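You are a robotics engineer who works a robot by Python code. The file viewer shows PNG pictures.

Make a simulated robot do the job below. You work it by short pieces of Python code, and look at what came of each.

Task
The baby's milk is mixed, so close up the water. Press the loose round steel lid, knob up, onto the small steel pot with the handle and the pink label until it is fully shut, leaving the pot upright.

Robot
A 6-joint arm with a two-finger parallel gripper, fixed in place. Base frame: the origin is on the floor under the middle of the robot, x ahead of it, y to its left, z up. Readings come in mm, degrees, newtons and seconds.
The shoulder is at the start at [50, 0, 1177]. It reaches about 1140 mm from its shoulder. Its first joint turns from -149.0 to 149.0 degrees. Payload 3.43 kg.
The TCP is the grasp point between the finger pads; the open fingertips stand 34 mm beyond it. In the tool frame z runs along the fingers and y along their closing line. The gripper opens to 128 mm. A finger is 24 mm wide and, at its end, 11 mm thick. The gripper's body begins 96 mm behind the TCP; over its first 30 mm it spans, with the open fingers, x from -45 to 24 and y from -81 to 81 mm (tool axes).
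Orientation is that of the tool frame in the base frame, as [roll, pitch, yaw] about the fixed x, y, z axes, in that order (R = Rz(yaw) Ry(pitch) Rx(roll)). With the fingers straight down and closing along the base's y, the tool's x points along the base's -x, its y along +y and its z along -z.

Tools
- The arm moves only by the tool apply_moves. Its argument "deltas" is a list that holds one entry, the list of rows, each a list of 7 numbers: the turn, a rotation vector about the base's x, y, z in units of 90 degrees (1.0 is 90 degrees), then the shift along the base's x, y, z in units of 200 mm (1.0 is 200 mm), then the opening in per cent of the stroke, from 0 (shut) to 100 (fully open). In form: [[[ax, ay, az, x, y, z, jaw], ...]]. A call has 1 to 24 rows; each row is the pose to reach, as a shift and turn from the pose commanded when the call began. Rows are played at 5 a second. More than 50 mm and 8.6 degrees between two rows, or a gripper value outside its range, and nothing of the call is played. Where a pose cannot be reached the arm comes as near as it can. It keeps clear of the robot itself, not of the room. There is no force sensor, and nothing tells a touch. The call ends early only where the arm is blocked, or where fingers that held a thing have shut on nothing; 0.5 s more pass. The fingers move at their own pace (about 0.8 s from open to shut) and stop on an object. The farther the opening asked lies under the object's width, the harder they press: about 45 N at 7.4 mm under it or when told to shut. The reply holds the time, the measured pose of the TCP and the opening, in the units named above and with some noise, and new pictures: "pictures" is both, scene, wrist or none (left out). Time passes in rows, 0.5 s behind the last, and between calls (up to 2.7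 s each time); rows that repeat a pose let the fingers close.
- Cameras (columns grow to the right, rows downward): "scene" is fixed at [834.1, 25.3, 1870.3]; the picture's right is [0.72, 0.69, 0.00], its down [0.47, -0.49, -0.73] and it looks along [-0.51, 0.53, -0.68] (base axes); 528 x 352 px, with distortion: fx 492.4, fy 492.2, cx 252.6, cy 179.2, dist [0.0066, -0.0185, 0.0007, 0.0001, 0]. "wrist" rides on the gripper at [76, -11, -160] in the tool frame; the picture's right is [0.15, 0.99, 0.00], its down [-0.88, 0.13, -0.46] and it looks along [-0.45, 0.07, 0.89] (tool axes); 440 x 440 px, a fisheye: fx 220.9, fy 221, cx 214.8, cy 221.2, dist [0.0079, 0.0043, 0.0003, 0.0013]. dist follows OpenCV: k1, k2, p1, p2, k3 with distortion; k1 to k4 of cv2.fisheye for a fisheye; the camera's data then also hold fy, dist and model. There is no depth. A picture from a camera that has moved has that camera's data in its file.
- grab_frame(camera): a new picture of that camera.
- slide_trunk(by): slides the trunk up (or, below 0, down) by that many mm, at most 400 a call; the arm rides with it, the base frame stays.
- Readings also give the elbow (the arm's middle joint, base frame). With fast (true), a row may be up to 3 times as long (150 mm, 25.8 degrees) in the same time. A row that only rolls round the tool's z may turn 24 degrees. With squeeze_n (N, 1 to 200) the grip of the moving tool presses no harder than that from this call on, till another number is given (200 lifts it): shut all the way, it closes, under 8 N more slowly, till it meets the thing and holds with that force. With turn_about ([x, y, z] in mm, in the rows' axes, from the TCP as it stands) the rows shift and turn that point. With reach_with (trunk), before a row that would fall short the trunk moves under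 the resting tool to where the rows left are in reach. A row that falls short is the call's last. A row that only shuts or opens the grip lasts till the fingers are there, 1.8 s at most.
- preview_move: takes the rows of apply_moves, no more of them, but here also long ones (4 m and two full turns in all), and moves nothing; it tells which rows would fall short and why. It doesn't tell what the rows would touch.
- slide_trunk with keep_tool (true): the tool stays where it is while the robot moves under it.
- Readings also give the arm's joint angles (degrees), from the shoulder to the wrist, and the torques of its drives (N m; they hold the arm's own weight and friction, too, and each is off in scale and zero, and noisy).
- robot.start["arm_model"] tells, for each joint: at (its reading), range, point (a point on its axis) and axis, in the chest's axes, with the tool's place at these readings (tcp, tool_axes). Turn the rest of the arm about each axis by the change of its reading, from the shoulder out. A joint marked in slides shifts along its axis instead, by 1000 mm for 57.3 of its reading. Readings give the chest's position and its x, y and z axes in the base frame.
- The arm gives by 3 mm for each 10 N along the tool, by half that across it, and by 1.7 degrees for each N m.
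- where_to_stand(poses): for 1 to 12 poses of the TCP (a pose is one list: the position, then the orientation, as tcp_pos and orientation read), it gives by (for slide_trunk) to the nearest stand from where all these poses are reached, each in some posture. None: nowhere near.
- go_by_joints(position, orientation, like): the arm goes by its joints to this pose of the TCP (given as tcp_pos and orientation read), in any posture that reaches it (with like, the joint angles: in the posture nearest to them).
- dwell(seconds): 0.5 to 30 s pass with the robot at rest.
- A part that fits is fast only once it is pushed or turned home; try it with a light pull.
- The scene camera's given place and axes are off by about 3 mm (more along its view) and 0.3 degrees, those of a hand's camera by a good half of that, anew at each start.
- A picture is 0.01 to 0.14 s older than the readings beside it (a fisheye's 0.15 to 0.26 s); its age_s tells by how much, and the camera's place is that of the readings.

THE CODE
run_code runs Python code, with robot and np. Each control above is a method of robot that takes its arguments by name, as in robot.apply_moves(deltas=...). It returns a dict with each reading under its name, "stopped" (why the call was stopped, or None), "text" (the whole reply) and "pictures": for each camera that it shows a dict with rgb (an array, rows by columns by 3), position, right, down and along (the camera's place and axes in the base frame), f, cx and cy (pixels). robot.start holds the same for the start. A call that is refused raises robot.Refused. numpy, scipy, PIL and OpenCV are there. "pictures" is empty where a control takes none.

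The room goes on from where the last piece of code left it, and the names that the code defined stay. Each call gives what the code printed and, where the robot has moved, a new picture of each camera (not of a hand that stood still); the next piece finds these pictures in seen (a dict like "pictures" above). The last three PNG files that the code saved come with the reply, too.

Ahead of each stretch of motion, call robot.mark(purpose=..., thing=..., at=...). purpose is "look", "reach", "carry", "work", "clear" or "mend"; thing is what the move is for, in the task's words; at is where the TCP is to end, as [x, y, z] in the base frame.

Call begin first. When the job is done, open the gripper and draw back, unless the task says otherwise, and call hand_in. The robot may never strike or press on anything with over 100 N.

Request:
begin()

```text
The code runs in /workdir/runs/start0.
time: 0.0
tcp_pos: [-133.4, 578.7, 1218.1]
orientation: [179.8, -0.1, 180.0]
gripper_width: 127.9
joint angles: [-107.5, 115.3, 0.0, 8.6, 0.0, -115.2, 107.5]
joint torques: [2.22, 24.23, 0.82, 15.27, 0.05, 0.02, -0.09]
elbow: [-104.1, 492.8, 1419.8]
trunk travel left (down, up): [-652.0, 58.0]
chest position: [-0.6, -0.0, 1176.9]
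chest axes: [[1.0, 0.0, 0.0003], [0.0, 1.0, -0.0001], [-0.0003, 0.0001, 1.0]]
at 0 s; pictures: scene, wrist
```

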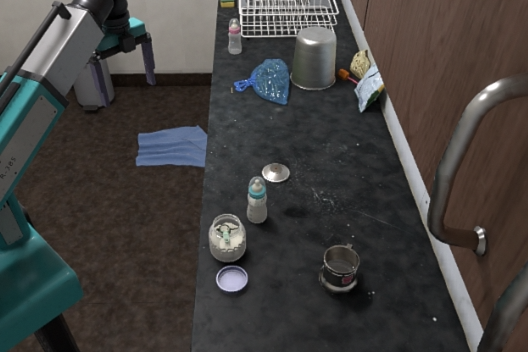

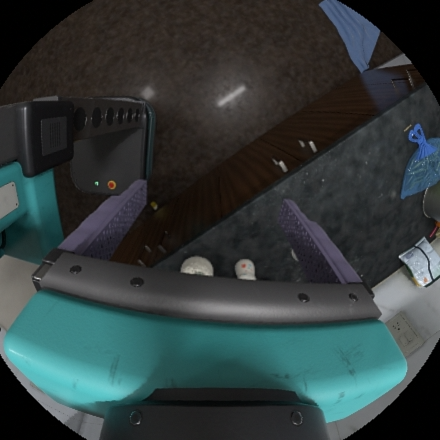

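```python
from PIL import Image
import cv2, json
s=robot.start
for k,v in s.items():
    if k!='pictures': print(k,v)
for c,p in s['pictures'].items():
    print(c,{k:v for k,v in p.items() if k!='rgb'})
sc=s['pictures']['scene']['rgb']
Image.fromarray(sc).resize((1584,1056),Image.LANCZOS).save('a.png')
Image.fromarray(sc[140:310,190:390]).resize((1400,1190),Image.BICUBIC).save('b.png')
Image.fromarray(s['pictures']['wrist']['rgb']).resize((1100,1100),Image.LANCZOS).save('c.png')
```

```text
stopped None
text time: 0.0
tcp_pos: [-133.4, 578.7, 1218.1]
orientation: [179.8, -0.1, 180.0]
gripper_width: 127.9
joint angles: [-107.5, 115.3, 0.0, 8.6, 0.0, -115.2, 107.5]
joint torques: [2.22, 24.23, 0.82, 15.27, 0.05, 0.02, -0.09]
elbow: [-104.1, 492.8, 1419.8]
trunk travel left (down, up): [-652.0, 58.0]
chest position: [-0.6, -0.0, 1176.9]
chest axes: [[1.0, 0.0, 0.0003], [0.0, 1.0, -0.0001], [-0.0003, 0.0001, 1.0]]
time 0.0
tcp_pos [-133.4, 578.7, 1218.1]
orientation [179.8, -0.1, 180.0]
gripper_width 127.9
joint angles [-107.5, 115.3, 0.0, 8.6, 0.0, -115.2, 107.5]
joint torques [2.22, 24.23, 0.82, 15.27, 0.05, 0.02, -0.09]
elbow [-104.1, 492.8, 1419.8]
trunk travel left (down, up) [-652.0, 58.0]
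chest position [-0.6, -0.0, 1176.9]
chest axes [[1.0, 0.0, 0.0003], [0.0, 1.0, -0.0001], [-0.0003, 0.0001, 1.0]]
arm_model {'at': [-107.45, 115.33, 0.0, 8.65, 0.0, -115.17, 107.45], 'range': [[-147.0, 147.0], [38.0, 138.0], [0.0, 0.0], [0.0, 22.0], [-164.0, 164.0], [-115.0, 115.0], [-172.0, 172.0]], 'point': [[50.3, -0.1, -129.9], [50.3, -0.1, 0.1], [-58.1, 344.8, 171.3], [-104.4, 492.2, 244.5], [-104.4, 492.2, 244.5], [-131.5, 578.4, 287.3], [-131.5, 578.6, 222.3]], 'axis': [[-0.0003, 0.0001, -1.0], [0.954, 0.2999, -0.0002], [0.0, 0.0, 0.0], [-0.2709, 0.8622, 0.428], [-0.2709, 0.8622, 0.428], [0.954, 0.2999, -0.0002], [-0.0011, 0.0028, -1.0]], 'slides': [False, False, False, True, False, False, False], 'tcp': [-131.7, 579.1, 41.3], 'tool_axes': [[-1.0, 0.0, 0.0011], [0.0, 1.0, 0.0028], [-0.0011, 0.0028, -1.0]]}
scene {'position': array([ 834.1,   25.3, 1870.3]), 'right': array([0.7201, 0.6939, 0.    ]), 'down': array([ 0.4713, -0.4891, -0.7339]), 'along': array([-0.5093,  0.5285, -0.6792]), 'f': 492.4, 'cx': 252.6, 'cy': 179.2, 'fy': 492.2, 'dist': array([ 0.0066, -0.0185,  0.0007,  0.0001,  0.    ]), 'model': 'radial', 'age_s': 0.116}
wrist {'position': array([-209.1,  566.7, 1377. ]), 'right': array([-0.1472,  0.9891,  0.0027]), 'down': array([0.881 , 0.1299, 0.4549]), 'along': array([ 0.4496,  0.0693, -0.8905]), 'f': 220.9, 'cx': 214.8, 'cy': 221.2, 'fy': 221.0, 'dist': array([0.0079, 0.0043, 0.0003, 0.0013]), 'model': 'fisheye', 'age_s': 0.199}
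at 0 s; pictures: a.png, b.png, c.png
```

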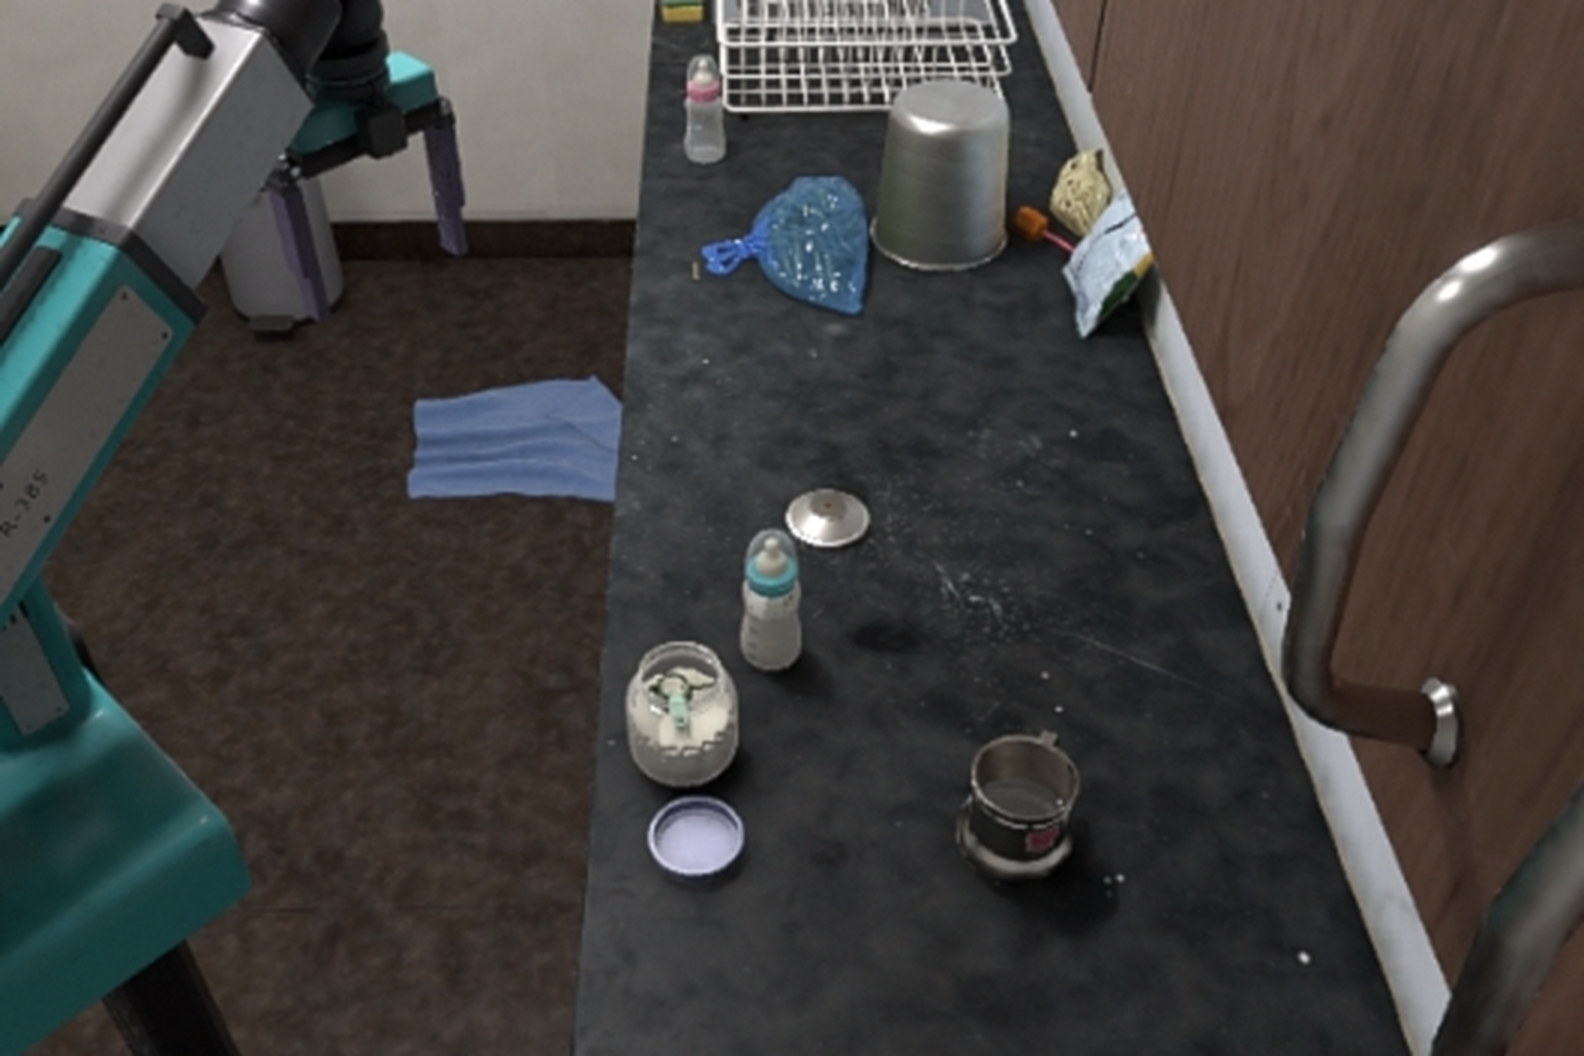

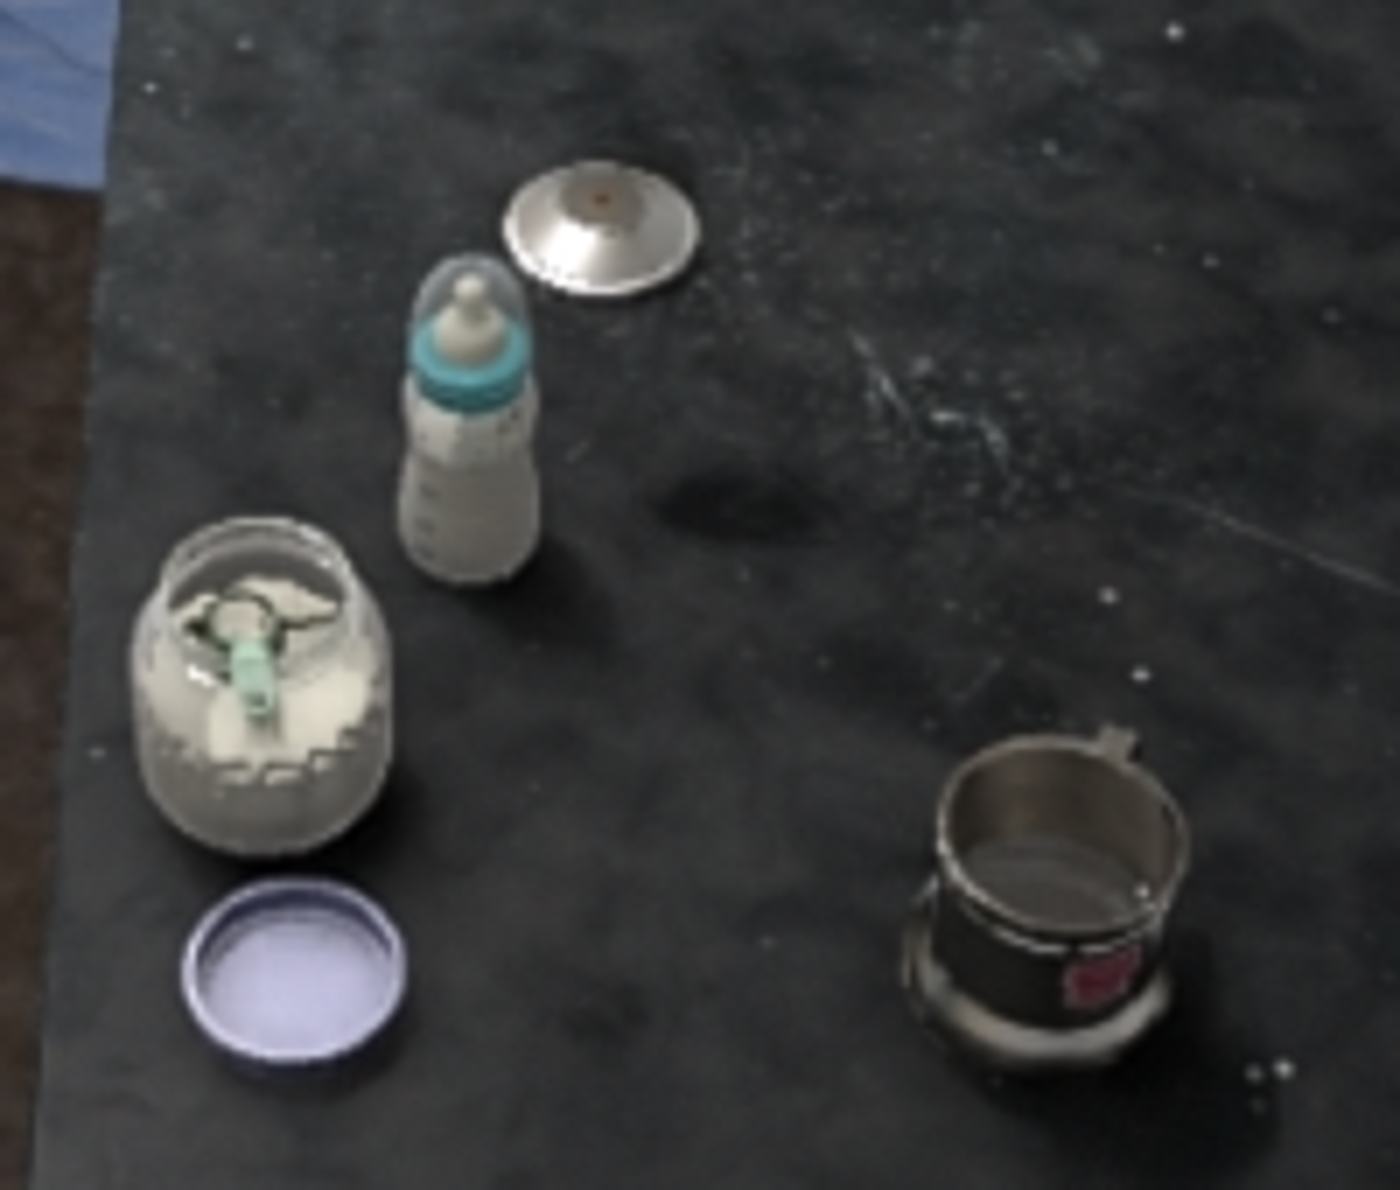

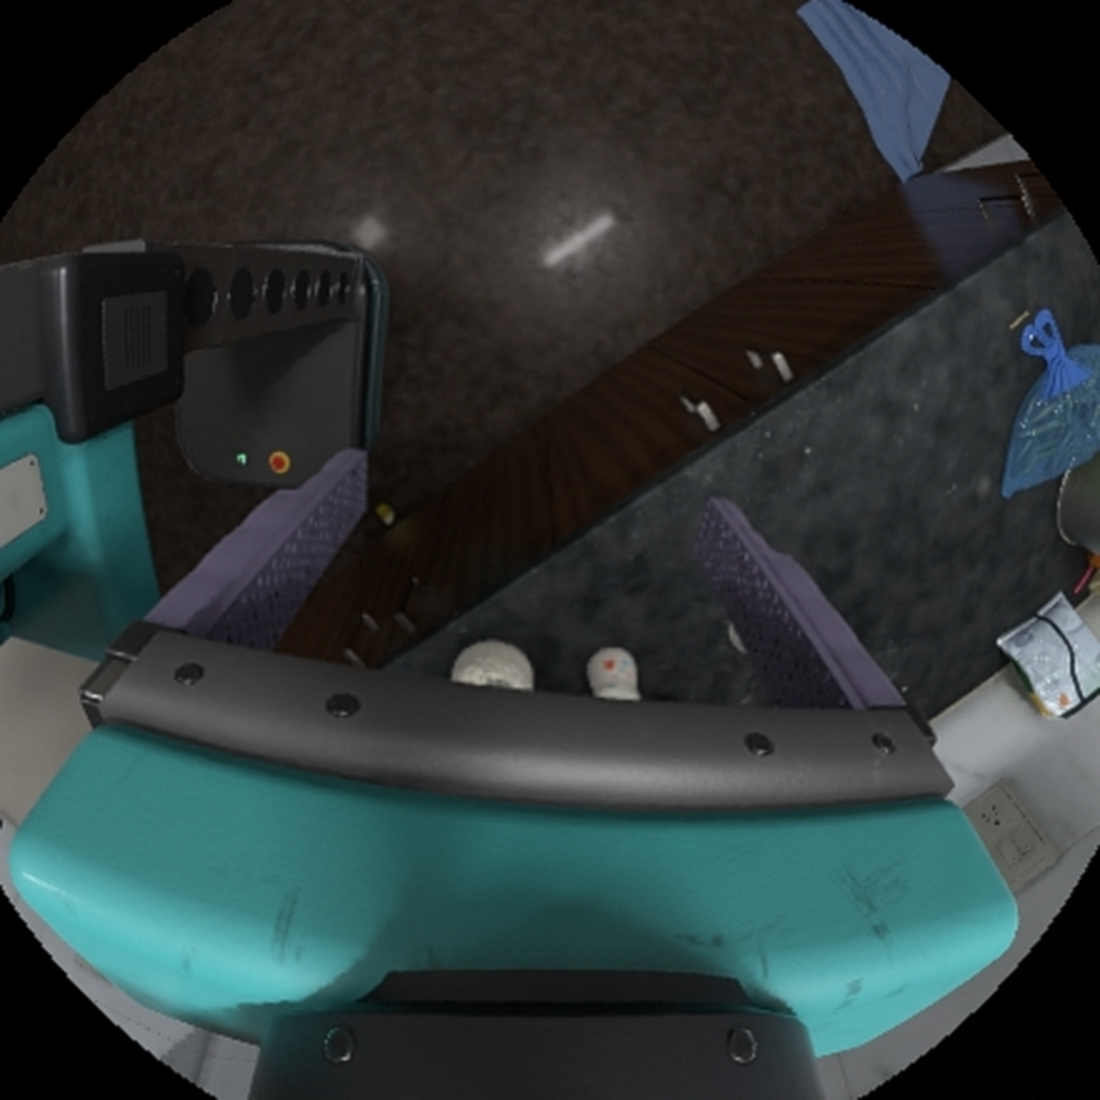

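```python
from scipy.spatial.transform import Rotation as Rot
from scipy.optimize import least_squares
def KD(p):
    return np.array([[p['f'],0,p['cx']],[0,p['fy'],p['cy']],[0,0,1.]]),np.array(p['dist'],float)
def CR(p):
    M=np.array([p['right'],p['down'],p['along']],float).T
    u,_,vt=np.linalg.svd(M); return u@vt
def ray(p,uv):
    K,D=KD(p); uv=np.array(uv,float).reshape(-1,1,2)
    n=(cv2.fisheye.undistortPoints(uv,K,D) if p['model']=='fisheye' else cv2.undistortPoints(uv,K,D)).reshape(-1,2)
    d=np.c_[n,np.ones(len(n))]@CR(p).T
    return d/np.linalg.norm(d,axis=1,keepdims=True)
def proj(p,X):
    K,D=KD(p); X=(np.array(X,float).reshape(-1,3)-p['position'])@CR(p)
    if p['model']=='fisheye':
        r=np.hypot(X[:,0],X[:,1]);th=np.arctan2(r,X[:,2]);td=th*(1+D[0]*th**2+D[1]*th**4+D[2]*th**6+D[3]*th**8)
        return np.c_[K[0,0]*td*X[:,0]/r+K[0,2],K[1,1]*td*X[:,1]/r+K[1,2]]
    return cv2.projectPoints(X.reshape(-1,1,3),np.zeros(3),np.zeros(3),K,D)[0].reshape(-1,2)
def onz(p,uv,z):
    d=ray(p,uv); return p['position']+d*((z-p['position'][2])/d[:,2:3])
def tri(obs):
    A=np.zeros((3,3));b=np.zeros(3)
    for p,uv in obs:
        d=ray(p,uv)[0];M=np.eye(3)-np.outer(d,d);A+=M;b+=M@p['position']
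    X=np.linalg.solve(A,b)
    return X,[np.round(proj(p,X)[0]-np.array(uv),2) for p,uv in obs]
np.set_printoptions(precision=2,suppress=True)
S0=s['pictures']['scene'];W0=s['pictures']['wrist']
f=lambda x,y,k:((x+.5)/k-.5,(y+.5)/k-.5)
for a,b in [((696,270),(1020,320)),((860,312),(1006,496)),((705,361),(807,451)),((1085,335),(999,640))]:
    print(tri([(S0,f(*a,3)),(W0,f(*b,2.5))]))
r=robot.grab_frame(camera='scene')
print(r.keys(), r['text'])
```

```text
(array([-337.51, 1128.3 ,  850.47]), [array([ 0.35, -0.66]), array([-0.83, -0.31])])
(array([-120.79, 1195.77,  857.3 ]), [array([ 0.48, -1.06]), array([-1.09, -0.47])])
(array([-106.63,  876.73,  920.83]), [array([-9.15,  8.25]), array([13.31,  9.01])])
(array([ 100.64, 1349.16,  851.3 ]), [array([ 0.21, -0.52]), array([-0.4, -0.2])])
dict_keys(['stopped', 'text', 'taken', 'pictures']) taken
at 0 s; pictures: none, as the robot has not moved
```

```python
def avg(cam,n=8):
    ps=[robot.grab_frame(camera=cam)['pictures'][cam] for i in range(n)]
    p=dict(ps[-1]); p['rgb']=np.mean([q['rgb'].astype(float) for q in ps],0)
    for k in ['position','right','down','along']: p[k]=np.mean([q[k] for q in ps],0)
    return p
def crop(p,x0,y0,x1,y1,k,name=None,gam=1.0,curves=(),pts=()):
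    im=np.clip(255*(np.asarray(p['rgb'],float)/255)**gam,0,255).astype(np.uint8)[y0:y1,x0:x1]
    im=cv2.resize(im,None,fx=k,fy=k,interpolation=cv2.INTER_CUBIC)
    for c in curves:
        uv=(proj(p,c)-[x0,y0]+.5)*k-.5
        for q in uv: cv2.circle(im,(int(round(q[0])),int(round(q[1]))),1,(0,255,0),-1)
    for q in pts:
        q=(np.array(q)-[x0,y0]+.5)*k-.5
        cv2.circle(im,(int(round(q[0])),int(round(q[1]))),2,(255,0,0),-1)
    if name: Image.fromarray(im).save(name)
    return im
SA=avg('scene',12)
crop(SA,252,152,302,192,24,'a.png')
crop(SA,308,236,372,300,18,'b.png',0.6)
print(onz(SA,[(275.5,172.4)],860),onz(SA,[(261.5,172.4),(289.5,172.4)],860))
for z in (920,940,960): print(z,onz(SA,[(341.5,259),(323.5,259),(359.5,259)],z))
print('pot base',onz(SA,[(337.5,278)],855))
print('bottle',onz(SA,[(256.5,214)],850),'jar',onz(SA,[(227.5,247)],850),'cap',onz(SA,[(231.5,279)],860))
print('edge',onz(SA,[(191,351),(217,0)],850),'back',onz(SA,[(468,351),(342,0)],850))
```

```text
[[105.83 882.25 860.  ]] [[ 74.92 852.46 860.  ]
 [136.74 912.04 860.  ]]
920 [[473.32 709.3  920.  ]
 [442.02 679.1  920.  ]
 [504.61 739.5  920.  ]]
940 [[480.91 694.91 940.  ]
 [450.27 665.34 940.  ]
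 [511.55 724.47 940.  ]]
960 [[488.5  680.51 960.  ]
 [458.52 651.58 960.  ]
 [518.48 709.44 960.  ]]
pot base [[476.96 700.96 855.  ]]
bottle [[177.82 722.26 850.  ]] jar [[205.03 582.07 850.  ]] cap [[291.54 513.   860.  ]]
edge [[ 359.46  321.29  850.  ]
 [-981.33 1651.13  850.  ]] back [[ 801.04  746.9   850.  ]
 [-528.58 2087.32  850.  ]]
at 0 s; pictures: a.png, b.png
```

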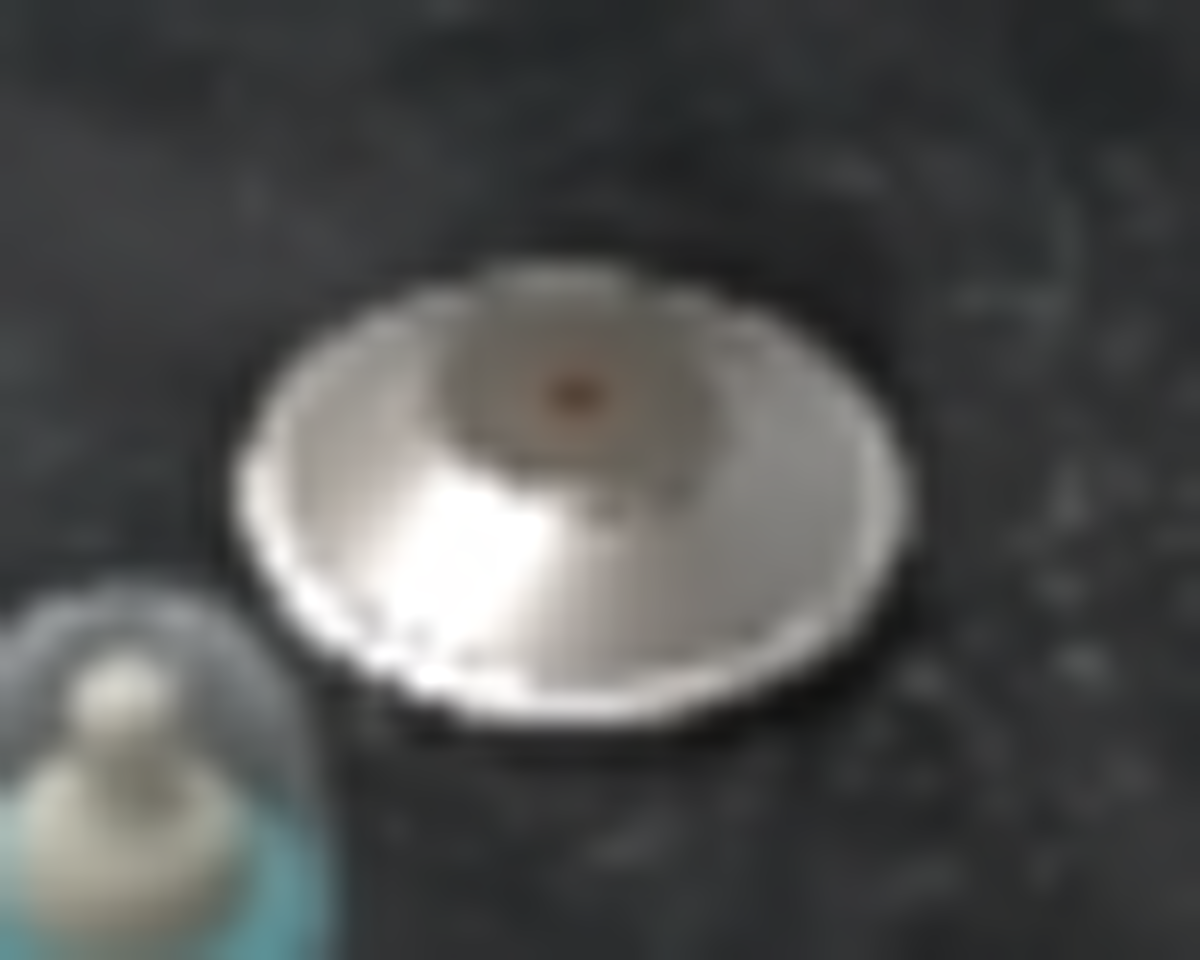

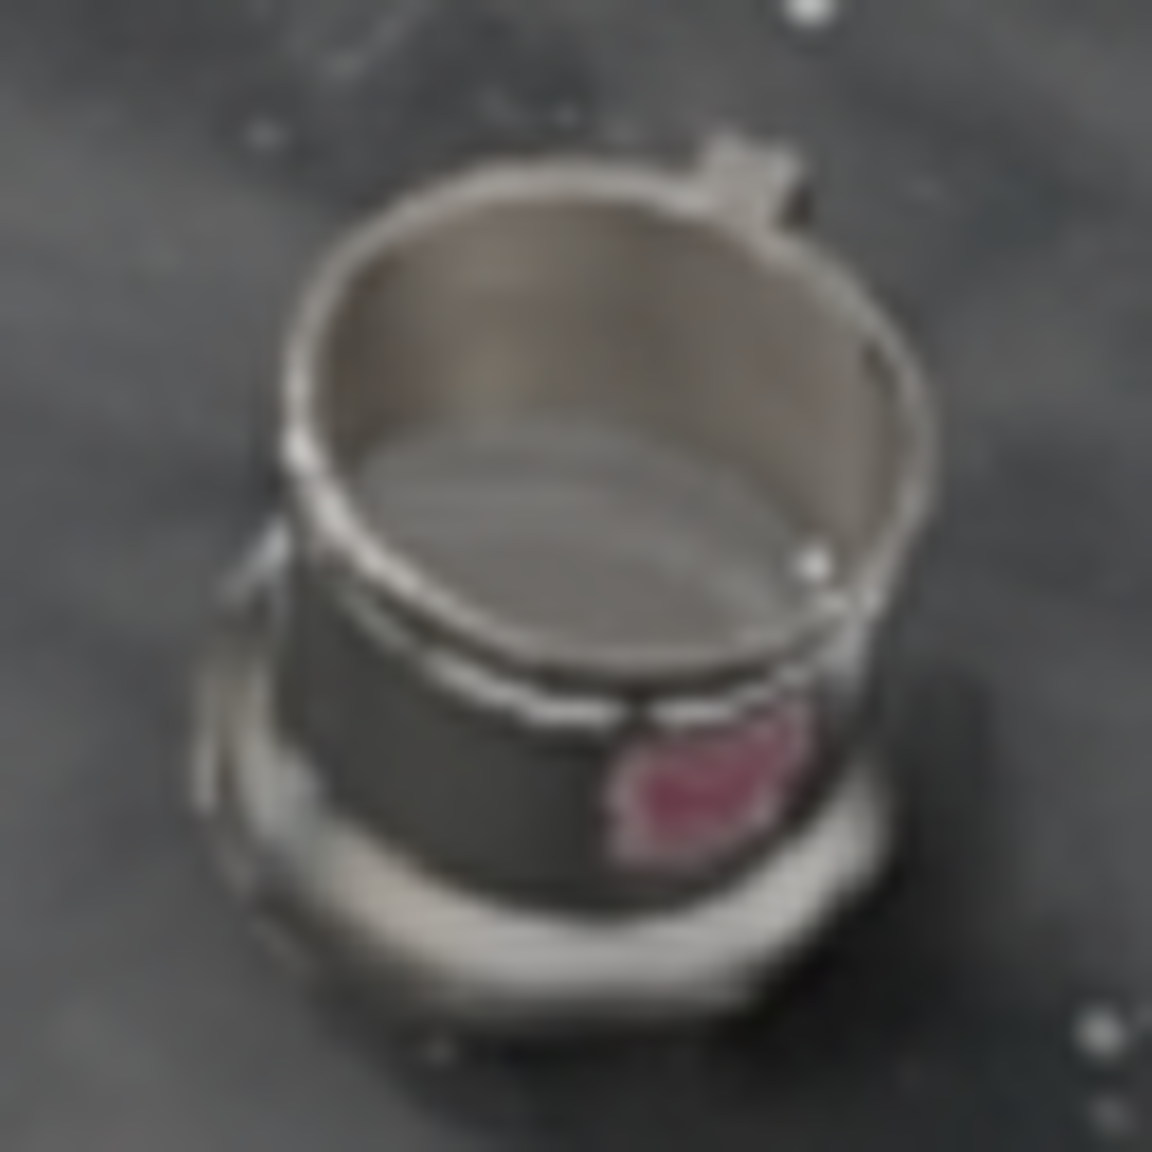

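```python
cmd={'p':np.array(s['tcp_pos'],float),'R':Rot.from_euler('xyz',[180,0,180],degrees=True),'j':100.}
def ease(n):
    t=np.arange(1,n+1)/n; return .5-.5*np.cos(np.pi*t)
def mk(p,rv=(0,0,0),j=None,n=None,hold=0):
    p=np.array(p,float);d=p-cmd['p'];rv=np.array(rv,float);j=cmd['j'] if j is None else j
    if n is None: n=int(max(3,np.ceil(np.linalg.norm(d)*1.58/45),np.ceil(np.linalg.norm(rv)*1.58/8)))
    rows=[list(rv*e/90)+list(d*e/200)+[cmd['j']+(j-cmd['j'])*e] for e in ease(n)]
    rows+= [rows[-1]]*hold
    return [[float(x) for x in r] for r in rows]
log=[]
def play(rows,**kw):
    r=robot.apply_moves(deltas=[rows],**kw)
    l=np.array(rows[-1]);cmd['p']=cmd['p']+l[3:6]*200;cmd['R']=Rot.from_rotvec(l[:3]*np.pi/2)*cmd['R'];cmd['j']=l[6]
    print(r['text']);print('stopped',r['stopped'],'cmd',cmd['p']);log.append(r);return r
print(robot.where_to_stand(poses=[[106,882,895,180,0,-136],[106,882,1010,180,0,-136],[477,701,970,180,0,-136],[477,701,1050,180,0,-136]])['text'])
rows=mk([104,880,1000],(0,0,44),j=60)
print(len(rows),robot.preview_move(deltas=[rows])['text'])
```

```text
by: None
16 every row is in reach
at 0 s; pictures: scene, wrist
```

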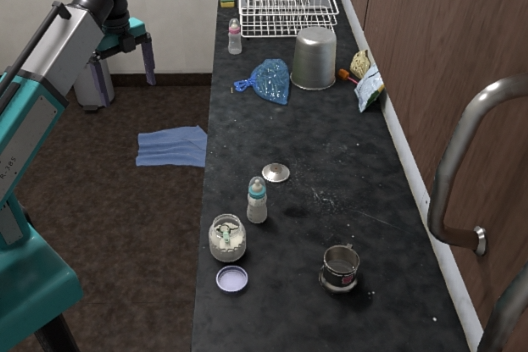

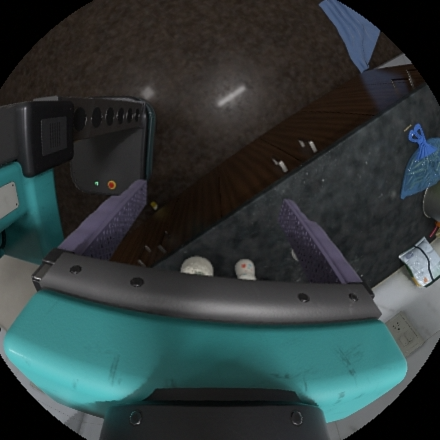

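```python
for P in [[106,882,895,180,0,-136],[106,882,1010,180,0,-136],[477,701,970,180,0,-136],[477,701,1050,180,0,-136]]:
    print(P,robot.where_to_stand(poses=[P])['text'])
    rows=mk(P[:3],(0,0,44),j=60,n=24)
    print(robot.preview_move(deltas=[rows])['text'])
```

```text
[106, 882, 895, 180, 0, -136] by: None
every row is in reach
[106, 882, 1010, 180, 0, -136] by: None
every row is in reach
[477, 701, 970, 180, 0, -136] by: 0.0
every row is in reach
[477, 701, 1050, 180, 0, -136] by: 0.0
every row is in reach
at 0 s; pictures: scene, wrist
```

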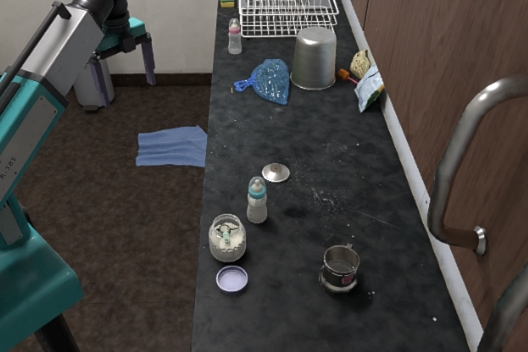

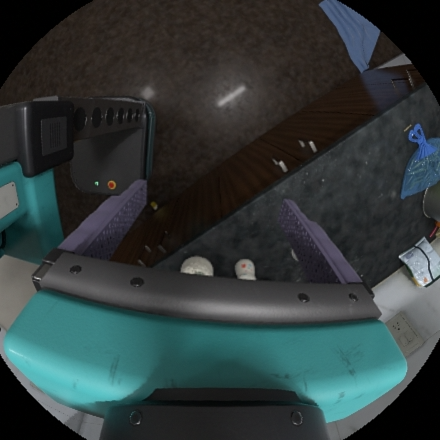

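```python
robot.mark(purpose='reach',thing='round steel lid',at=[106,882,905])
r=play(mk([103,878,985],(0,0,44),j=60))
W1=avg('wrist',6);S1=avg('scene',6)
crop(W1,0,0,440,440,3,'a.png')
c=proj(W1,[106,882,860])[0].astype(int);print(c)
crop(W1,c[0]-55,c[1]-55,c[0]+55,c[1]+55,10,'b.png')
```

```text
time: 3.7
tcp_pos: [102.5, 878.5, 984.7]
orientation: [179.9, -0.1, -136.0]
gripper_width: 76.8
joint angles: [-86.5, 93.5, 0.0, 20.7, 0.2, -93.5, 42.6]
joint torques: [1.49, 34.33, 0.25, 0.91, -0.11, 0.06, -0.04]
elbow: [97.9, 778.5, 1226.5]
joints allow a turn about the tool's z of: [130.0, -210.0]
trunk travel left (down, up): [-652.0, 58.0]
chest position: [-0.5, -0.0, 1176.9]
chest axes: [[1.0, 0.0, 0.0002], [0.0, 1.0, 0.0], [-0.0002, 0.0, 1.0]]
stopped None cmd [103. 878. 985.]
[214 177]
at 4 s; pictures: scene, wrist, a.png, b.png
```

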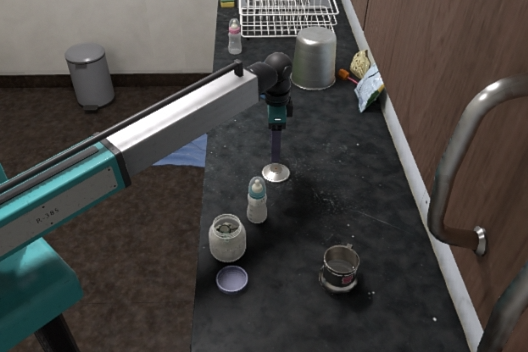

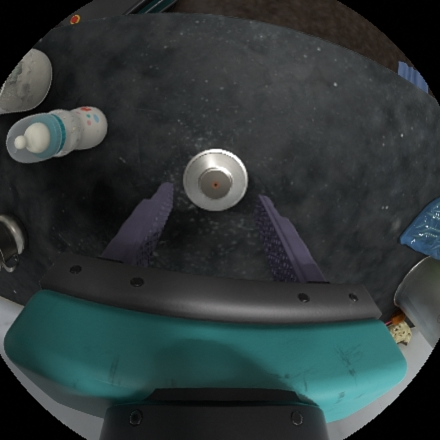

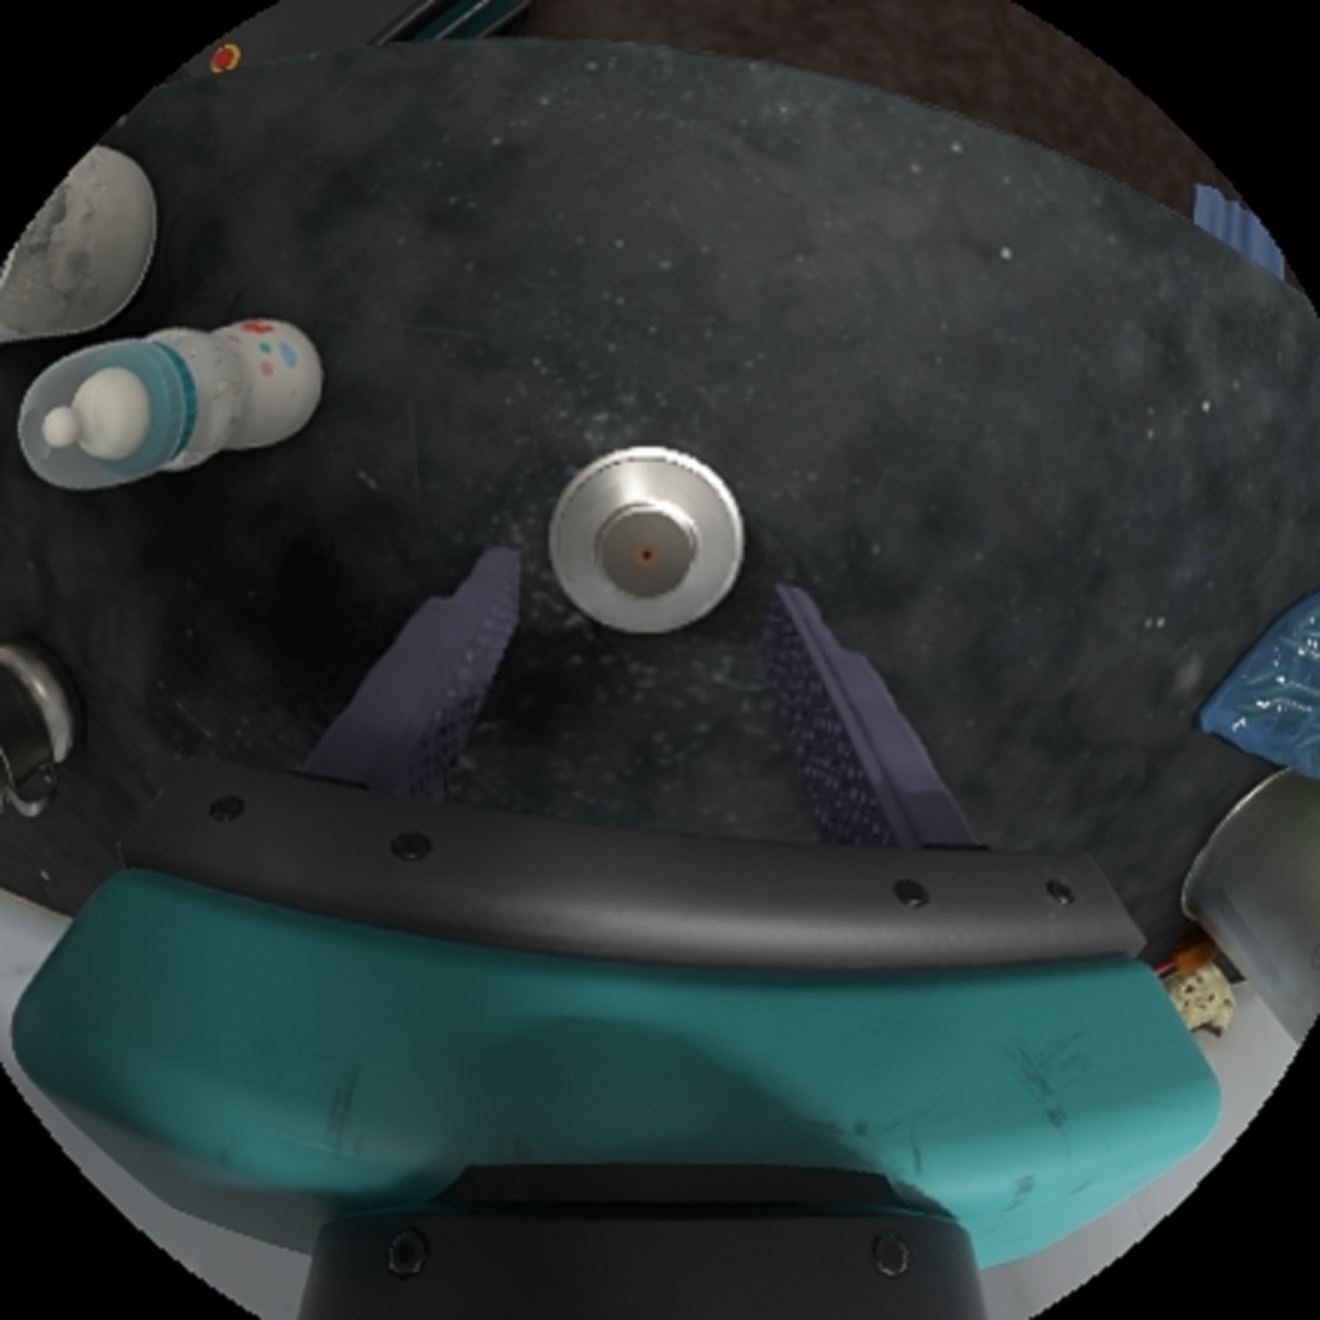

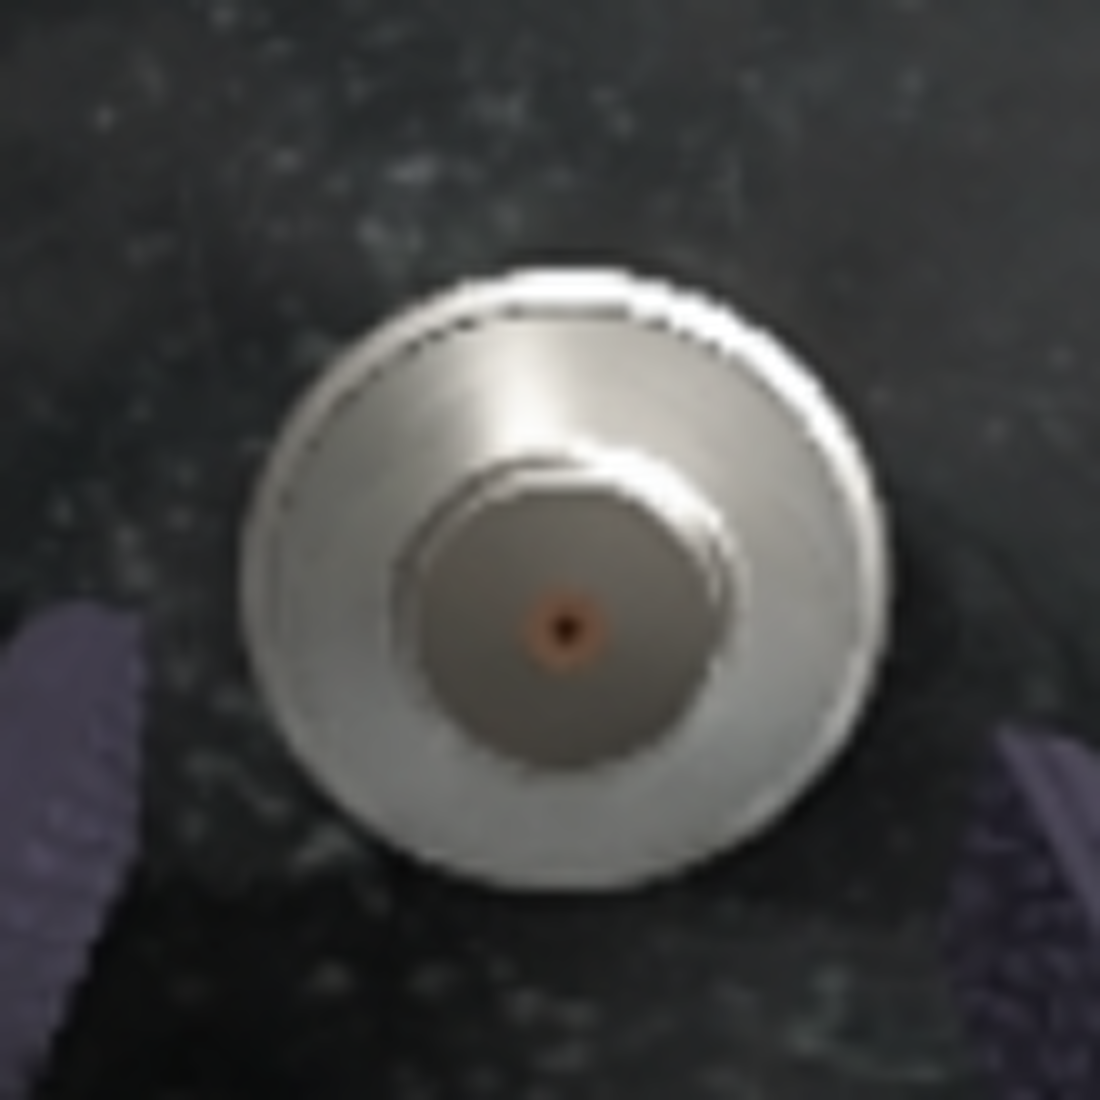

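```python
from scipy.ndimage import map_coordinates, gaussian_filter, gaussian_filter1d
def circ(c,r,n=90,a=None,nrm=(0,0)):
    a=np.linspace(0,2*np.pi,n,endpoint=False) if a is None else a
    P=np.c_[r*np.cos(a),r*np.sin(a),0*a]
    return np.array(c)+Rot.from_rotvec([nrm[0],nrm[1],0]).apply(P)
def gray(p): return np.asarray(p['rgb'],float).mean(2)
def edges(p,c,r,w=3,sign=-1,a=None,n=90,minv=4):
    g=gray(p);P=proj(p,circ(c,r,n,a));Q=proj(p,circ(c,r+.5,n,a));out=[]
    for u,v in zip(P,Q):
        d=(v-u)/np.linalg.norm(v-u);t=np.arange(-w,w+.01,.1);L=u+t[:,None]*d
        pr=map_coordinates(g,[L[:,1],L[:,0]],order=3);gr=sign*np.gradient(pr,t);i=np.argmax(gr)
        if gr[i]>minv and 0<i<len(t)-1: out.append(L[i])
    return np.array(out)
def cres(p,E,c,r,nrm=(0,0)):
    n=Rot.from_rotvec([nrm[0],nrm[1],0]).apply([0,0,1.]);d=ray(p,E);t=((np.array(c)-p['position'])@n)/(d@n)
    X=p['position']+d*t[:,None];return np.linalg.norm(X-c,axis=1)-r
print('dot',tri([(SA,(275.5,168.0)),(W1,(215.1,184.3))]))
Ew=edges(W1,[107,885,860],43,4);Es=edges(SA,[106,882,860],43,2)
for z in (850,855,860,865):
    for nm,p,E in (('w',W1,Ew),('s',SA,Es)):
        o=least_squares(lambda x:cres(p,E,[x[0],x[1],z],x[2]),[106,882,43],loss='soft_l1',f_scale=.5);print(z,nm,o.x,np.std(o.fun))
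# ortho views of the counter
def ortho(p,z,x0=-200,x1=500,y0=600,y1=1300,st=1.):
    xs=np.arange(x0,x1,st);ys=np.arange(y0,y1,st);X,Y=np.meshgrid(xs,ys)
    uv=proj(p,np.c_[X.ravel(),Y.ravel(),np.full(X.size,z)]).astype(np.float32).reshape(*X.shape,2)
    return cv2.remap(np.asarray(p['rgb'],np.float32),uv[...,0],uv[...,1],cv2.INTER_CUBIC)
im=np.hstack([ortho(SA,850),ortho(W1,850)])
Image.fromarray(np.clip(im*2.2,0,255).astype(np.uint8)).save('a.png')
```

```text
dot (array([105.99, 883.81, 878.01]), [array([ 0.57, -0.22]), array([-0.1 , -1.46])])
850 w [109.45 888.43  45.2 ] 0.27288974948957284
850 s [ 96.92 891.86  43.21] 0.6995229705607997
855 w [108.56 887.23  44.44] 0.26826917287762886
855 s [100.53 887.61  42.99] 0.6961030617563662
860 w [107.66 886.04  43.67] 0.2636485859895057
860 s [104.14 883.36  42.78] 0.6926829878719931
865 w [106.76 884.84  42.91] 0.2590279888988929
865 s [107.76 879.12  42.57] 0.6892627803500085
at 4 s; pictures: a.png
```

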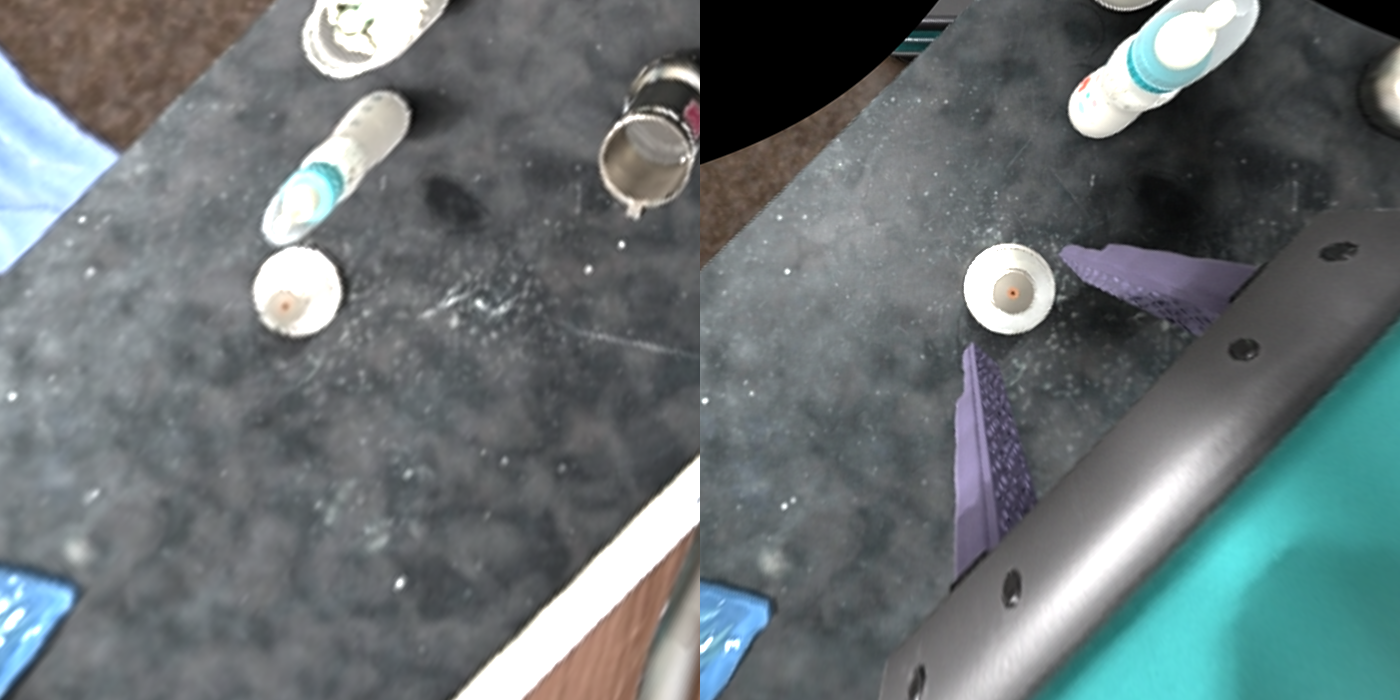

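```python
def hp(im,s1,s2):
    g=np.log(im.mean(2)+10);return (gaussian_filter(g,s1)-gaussian_filter(g,s2)).astype(np.float32)
def gmask(p):
    m=np.zeros((440,440),np.uint8);cv2.circle(m,(215,221),235,1,-1)
    cv2.fillPoly(m,[np.array([(0,300),(25,270),(55,240),(130,170),(180,170),(255,185),(300,190),(380,280),(400,320),(440,330),(440,440),(0,440)])],0)
    return m
def matches(pa,pb,z,box,ma=None,mb=None,hw=28,sr=14,step=30,thr=.62,s1=2.):
    x0,x1,y0,y1=box
    oa,ob=ortho(pa,z,*box),ortho(pb,z,*box);A,B=hp(np.clip(oa,0,255),s1,12),hp(np.clip(ob,0,255),s1,12)
    X,Y=np.meshgrid(np.arange(x0,x1),np.arange(y0,y1));nn=X*.71+Y*.704
    ok=(nn>490)&(nn<1080)
    for p,m,o in((pa,ma,oa),(pb,mb,ob)):
        if m is None: m=np.ones(p['rgb'].shape[:2],np.uint8)
        q=dict(p);q['rgb']=np.dstack([m]*3);ok&=ortho(q,z,*box)[...,0]>.9
        bad=(gaussian_filter(o.max(2),3)>115)|(gaussian_filter(o.max(2)-o.min(2),2)>18);ok&=~bad
    out=[]
    for y in range(hw+sr,A.shape[0]-hw-sr,step):
        for x in range(hw+sr,A.shape[1]-hw-sr,step):
            if not ok[y-hw-6:y+hw+6,x-hw-6:x+hw+6].all(): continue
            R=cv2.matchTemplate(B[y-hw-sr:y+hw+sr+1,x-hw-sr:x+hw+sr+1],A[y-hw:y+hw+1,x-hw:x+hw+1],cv2.TM_CCOEFF_NORMED)
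            i,j=np.unravel_index(R.argmax(),R.shape)
            if R[i,j]<thr or min(i,j)==0 or max(i,j)==2*sr: continue
            di=.5*(R[i-1,j]-R[i+1,j])/(R[i-1,j]-2*R[i,j]+R[i+1,j]);dj=.5*(R[i,j-1]-R[i,j+1])/(R[i,j-1]-2*R[i,j]+R[i,j+1])
            a=np.array([x0+x,y0+y,z]);b=a+[j-sr+dj,i-sr+di,0]
            out.append(np.r_[proj(pa,a)[0],proj(pb,b)[0],a[:2],(b-a)[:2],R[i,j]])
    return np.array(out)
box=(-350,500,500,1300)
M_S1=matches(SA,W1,853,box,None,gmask(W1));M_01=matches(W0,W1,853,box,gmask(W0),gmask(W1));M_S0=matches(SA,W0,853,box,None,gmask(W0))
print(len(M_S1),len(M_01),len(M_S0))
def adj(p,x):
    q=dict(p);R=CR(p);q['position']=p['position']+R@x[:3];R=R@Rot.from_rotvec(np.radians(x[3:6])).as_matrix()
    q['right'],q['down'],q['along']=R.T;return q
def ba(pairs,wl):
    def cam(p,x):
        if p['model']!='fisheye': return adj(p,x[1:7])
        i=[id(w) for w in wl].index(id(p));return adj(p,x[7:13]+x[13+6*i:19+6*i])
    def res(x):
        o=[x[1:4]/[3,3,5],x[4:7]/.3,x[7:10]/1.7,x[10:13]/.17,x[13:]/np.tile([.4,.4,.4,.06,.06,.06],len(wl))]
        for a,b,M in pairs:
            if len(M): o.append((onz(cam(a,x),M[:,:2],x[0])-onz(cam(b,x),M[:,2:4],x[0]))[:,:2].ravel()/.8)
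        return np.concatenate(o)
    x=np.zeros(13+6*len(wl));x[0]=853;o=least_squares(res,x,loss='soft_l1')
    sd=np.sqrt(np.diag(np.linalg.inv(o.jac.T@o.jac)));print('z',o.x[0],sd[0],'\nscene',o.x[1:7],sd[1:7],'\nwrist',o.x[7:13],sd[7:13],'res',np.median(abs(o.fun[12+6*len(wl):]))*.8)
    return o.x
xb=ba([(SA,W1,M_S1),(W0,W1,M_01),(SA,W0,M_S0)],[W0,W1])
Sc,Wc=adj(SA,xb[1:7]),adj(W1,xb[7:13])
print('dot',tri([(Sc,(275.5,168.0)),(Wc,(215.1,184.3))]))
o=least_squares(lambda x:np.r_[cres(Wc,Ew,x[:3],x[3]),cres(Sc,Es,x[:3],x[3])/2],[106,882,860,43],loss='soft_l1',f_scale=.5);print('rim',o.x)
crop(W1,180,145,252,217,18,'a.png',1.3)
crop(S1,256,157,296,187,30,'b.png',1.5)
```

```text
67 48 87
z 861.7086186800706 2.021115024702399 
scene [ 1.38 -3.6   0.82  0.17 -0.01 -0.04] [2.77 2.59 4.36 0.06 0.09 0.09] 
wrist [ 2.89 -0.38  0.36 -0.1  -0.06  0.25] [1.57 1.27 1.61 0.08 0.09 0.11] res 0.1963273568738373
dot (array([103.55, 885.38, 885.27]), [array([ 0.02, -0.01]), array([-0.  , -0.06])])
rim [103.85 885.67 869.12  42.33]
at 4 s; pictures: a.png, b.png
```

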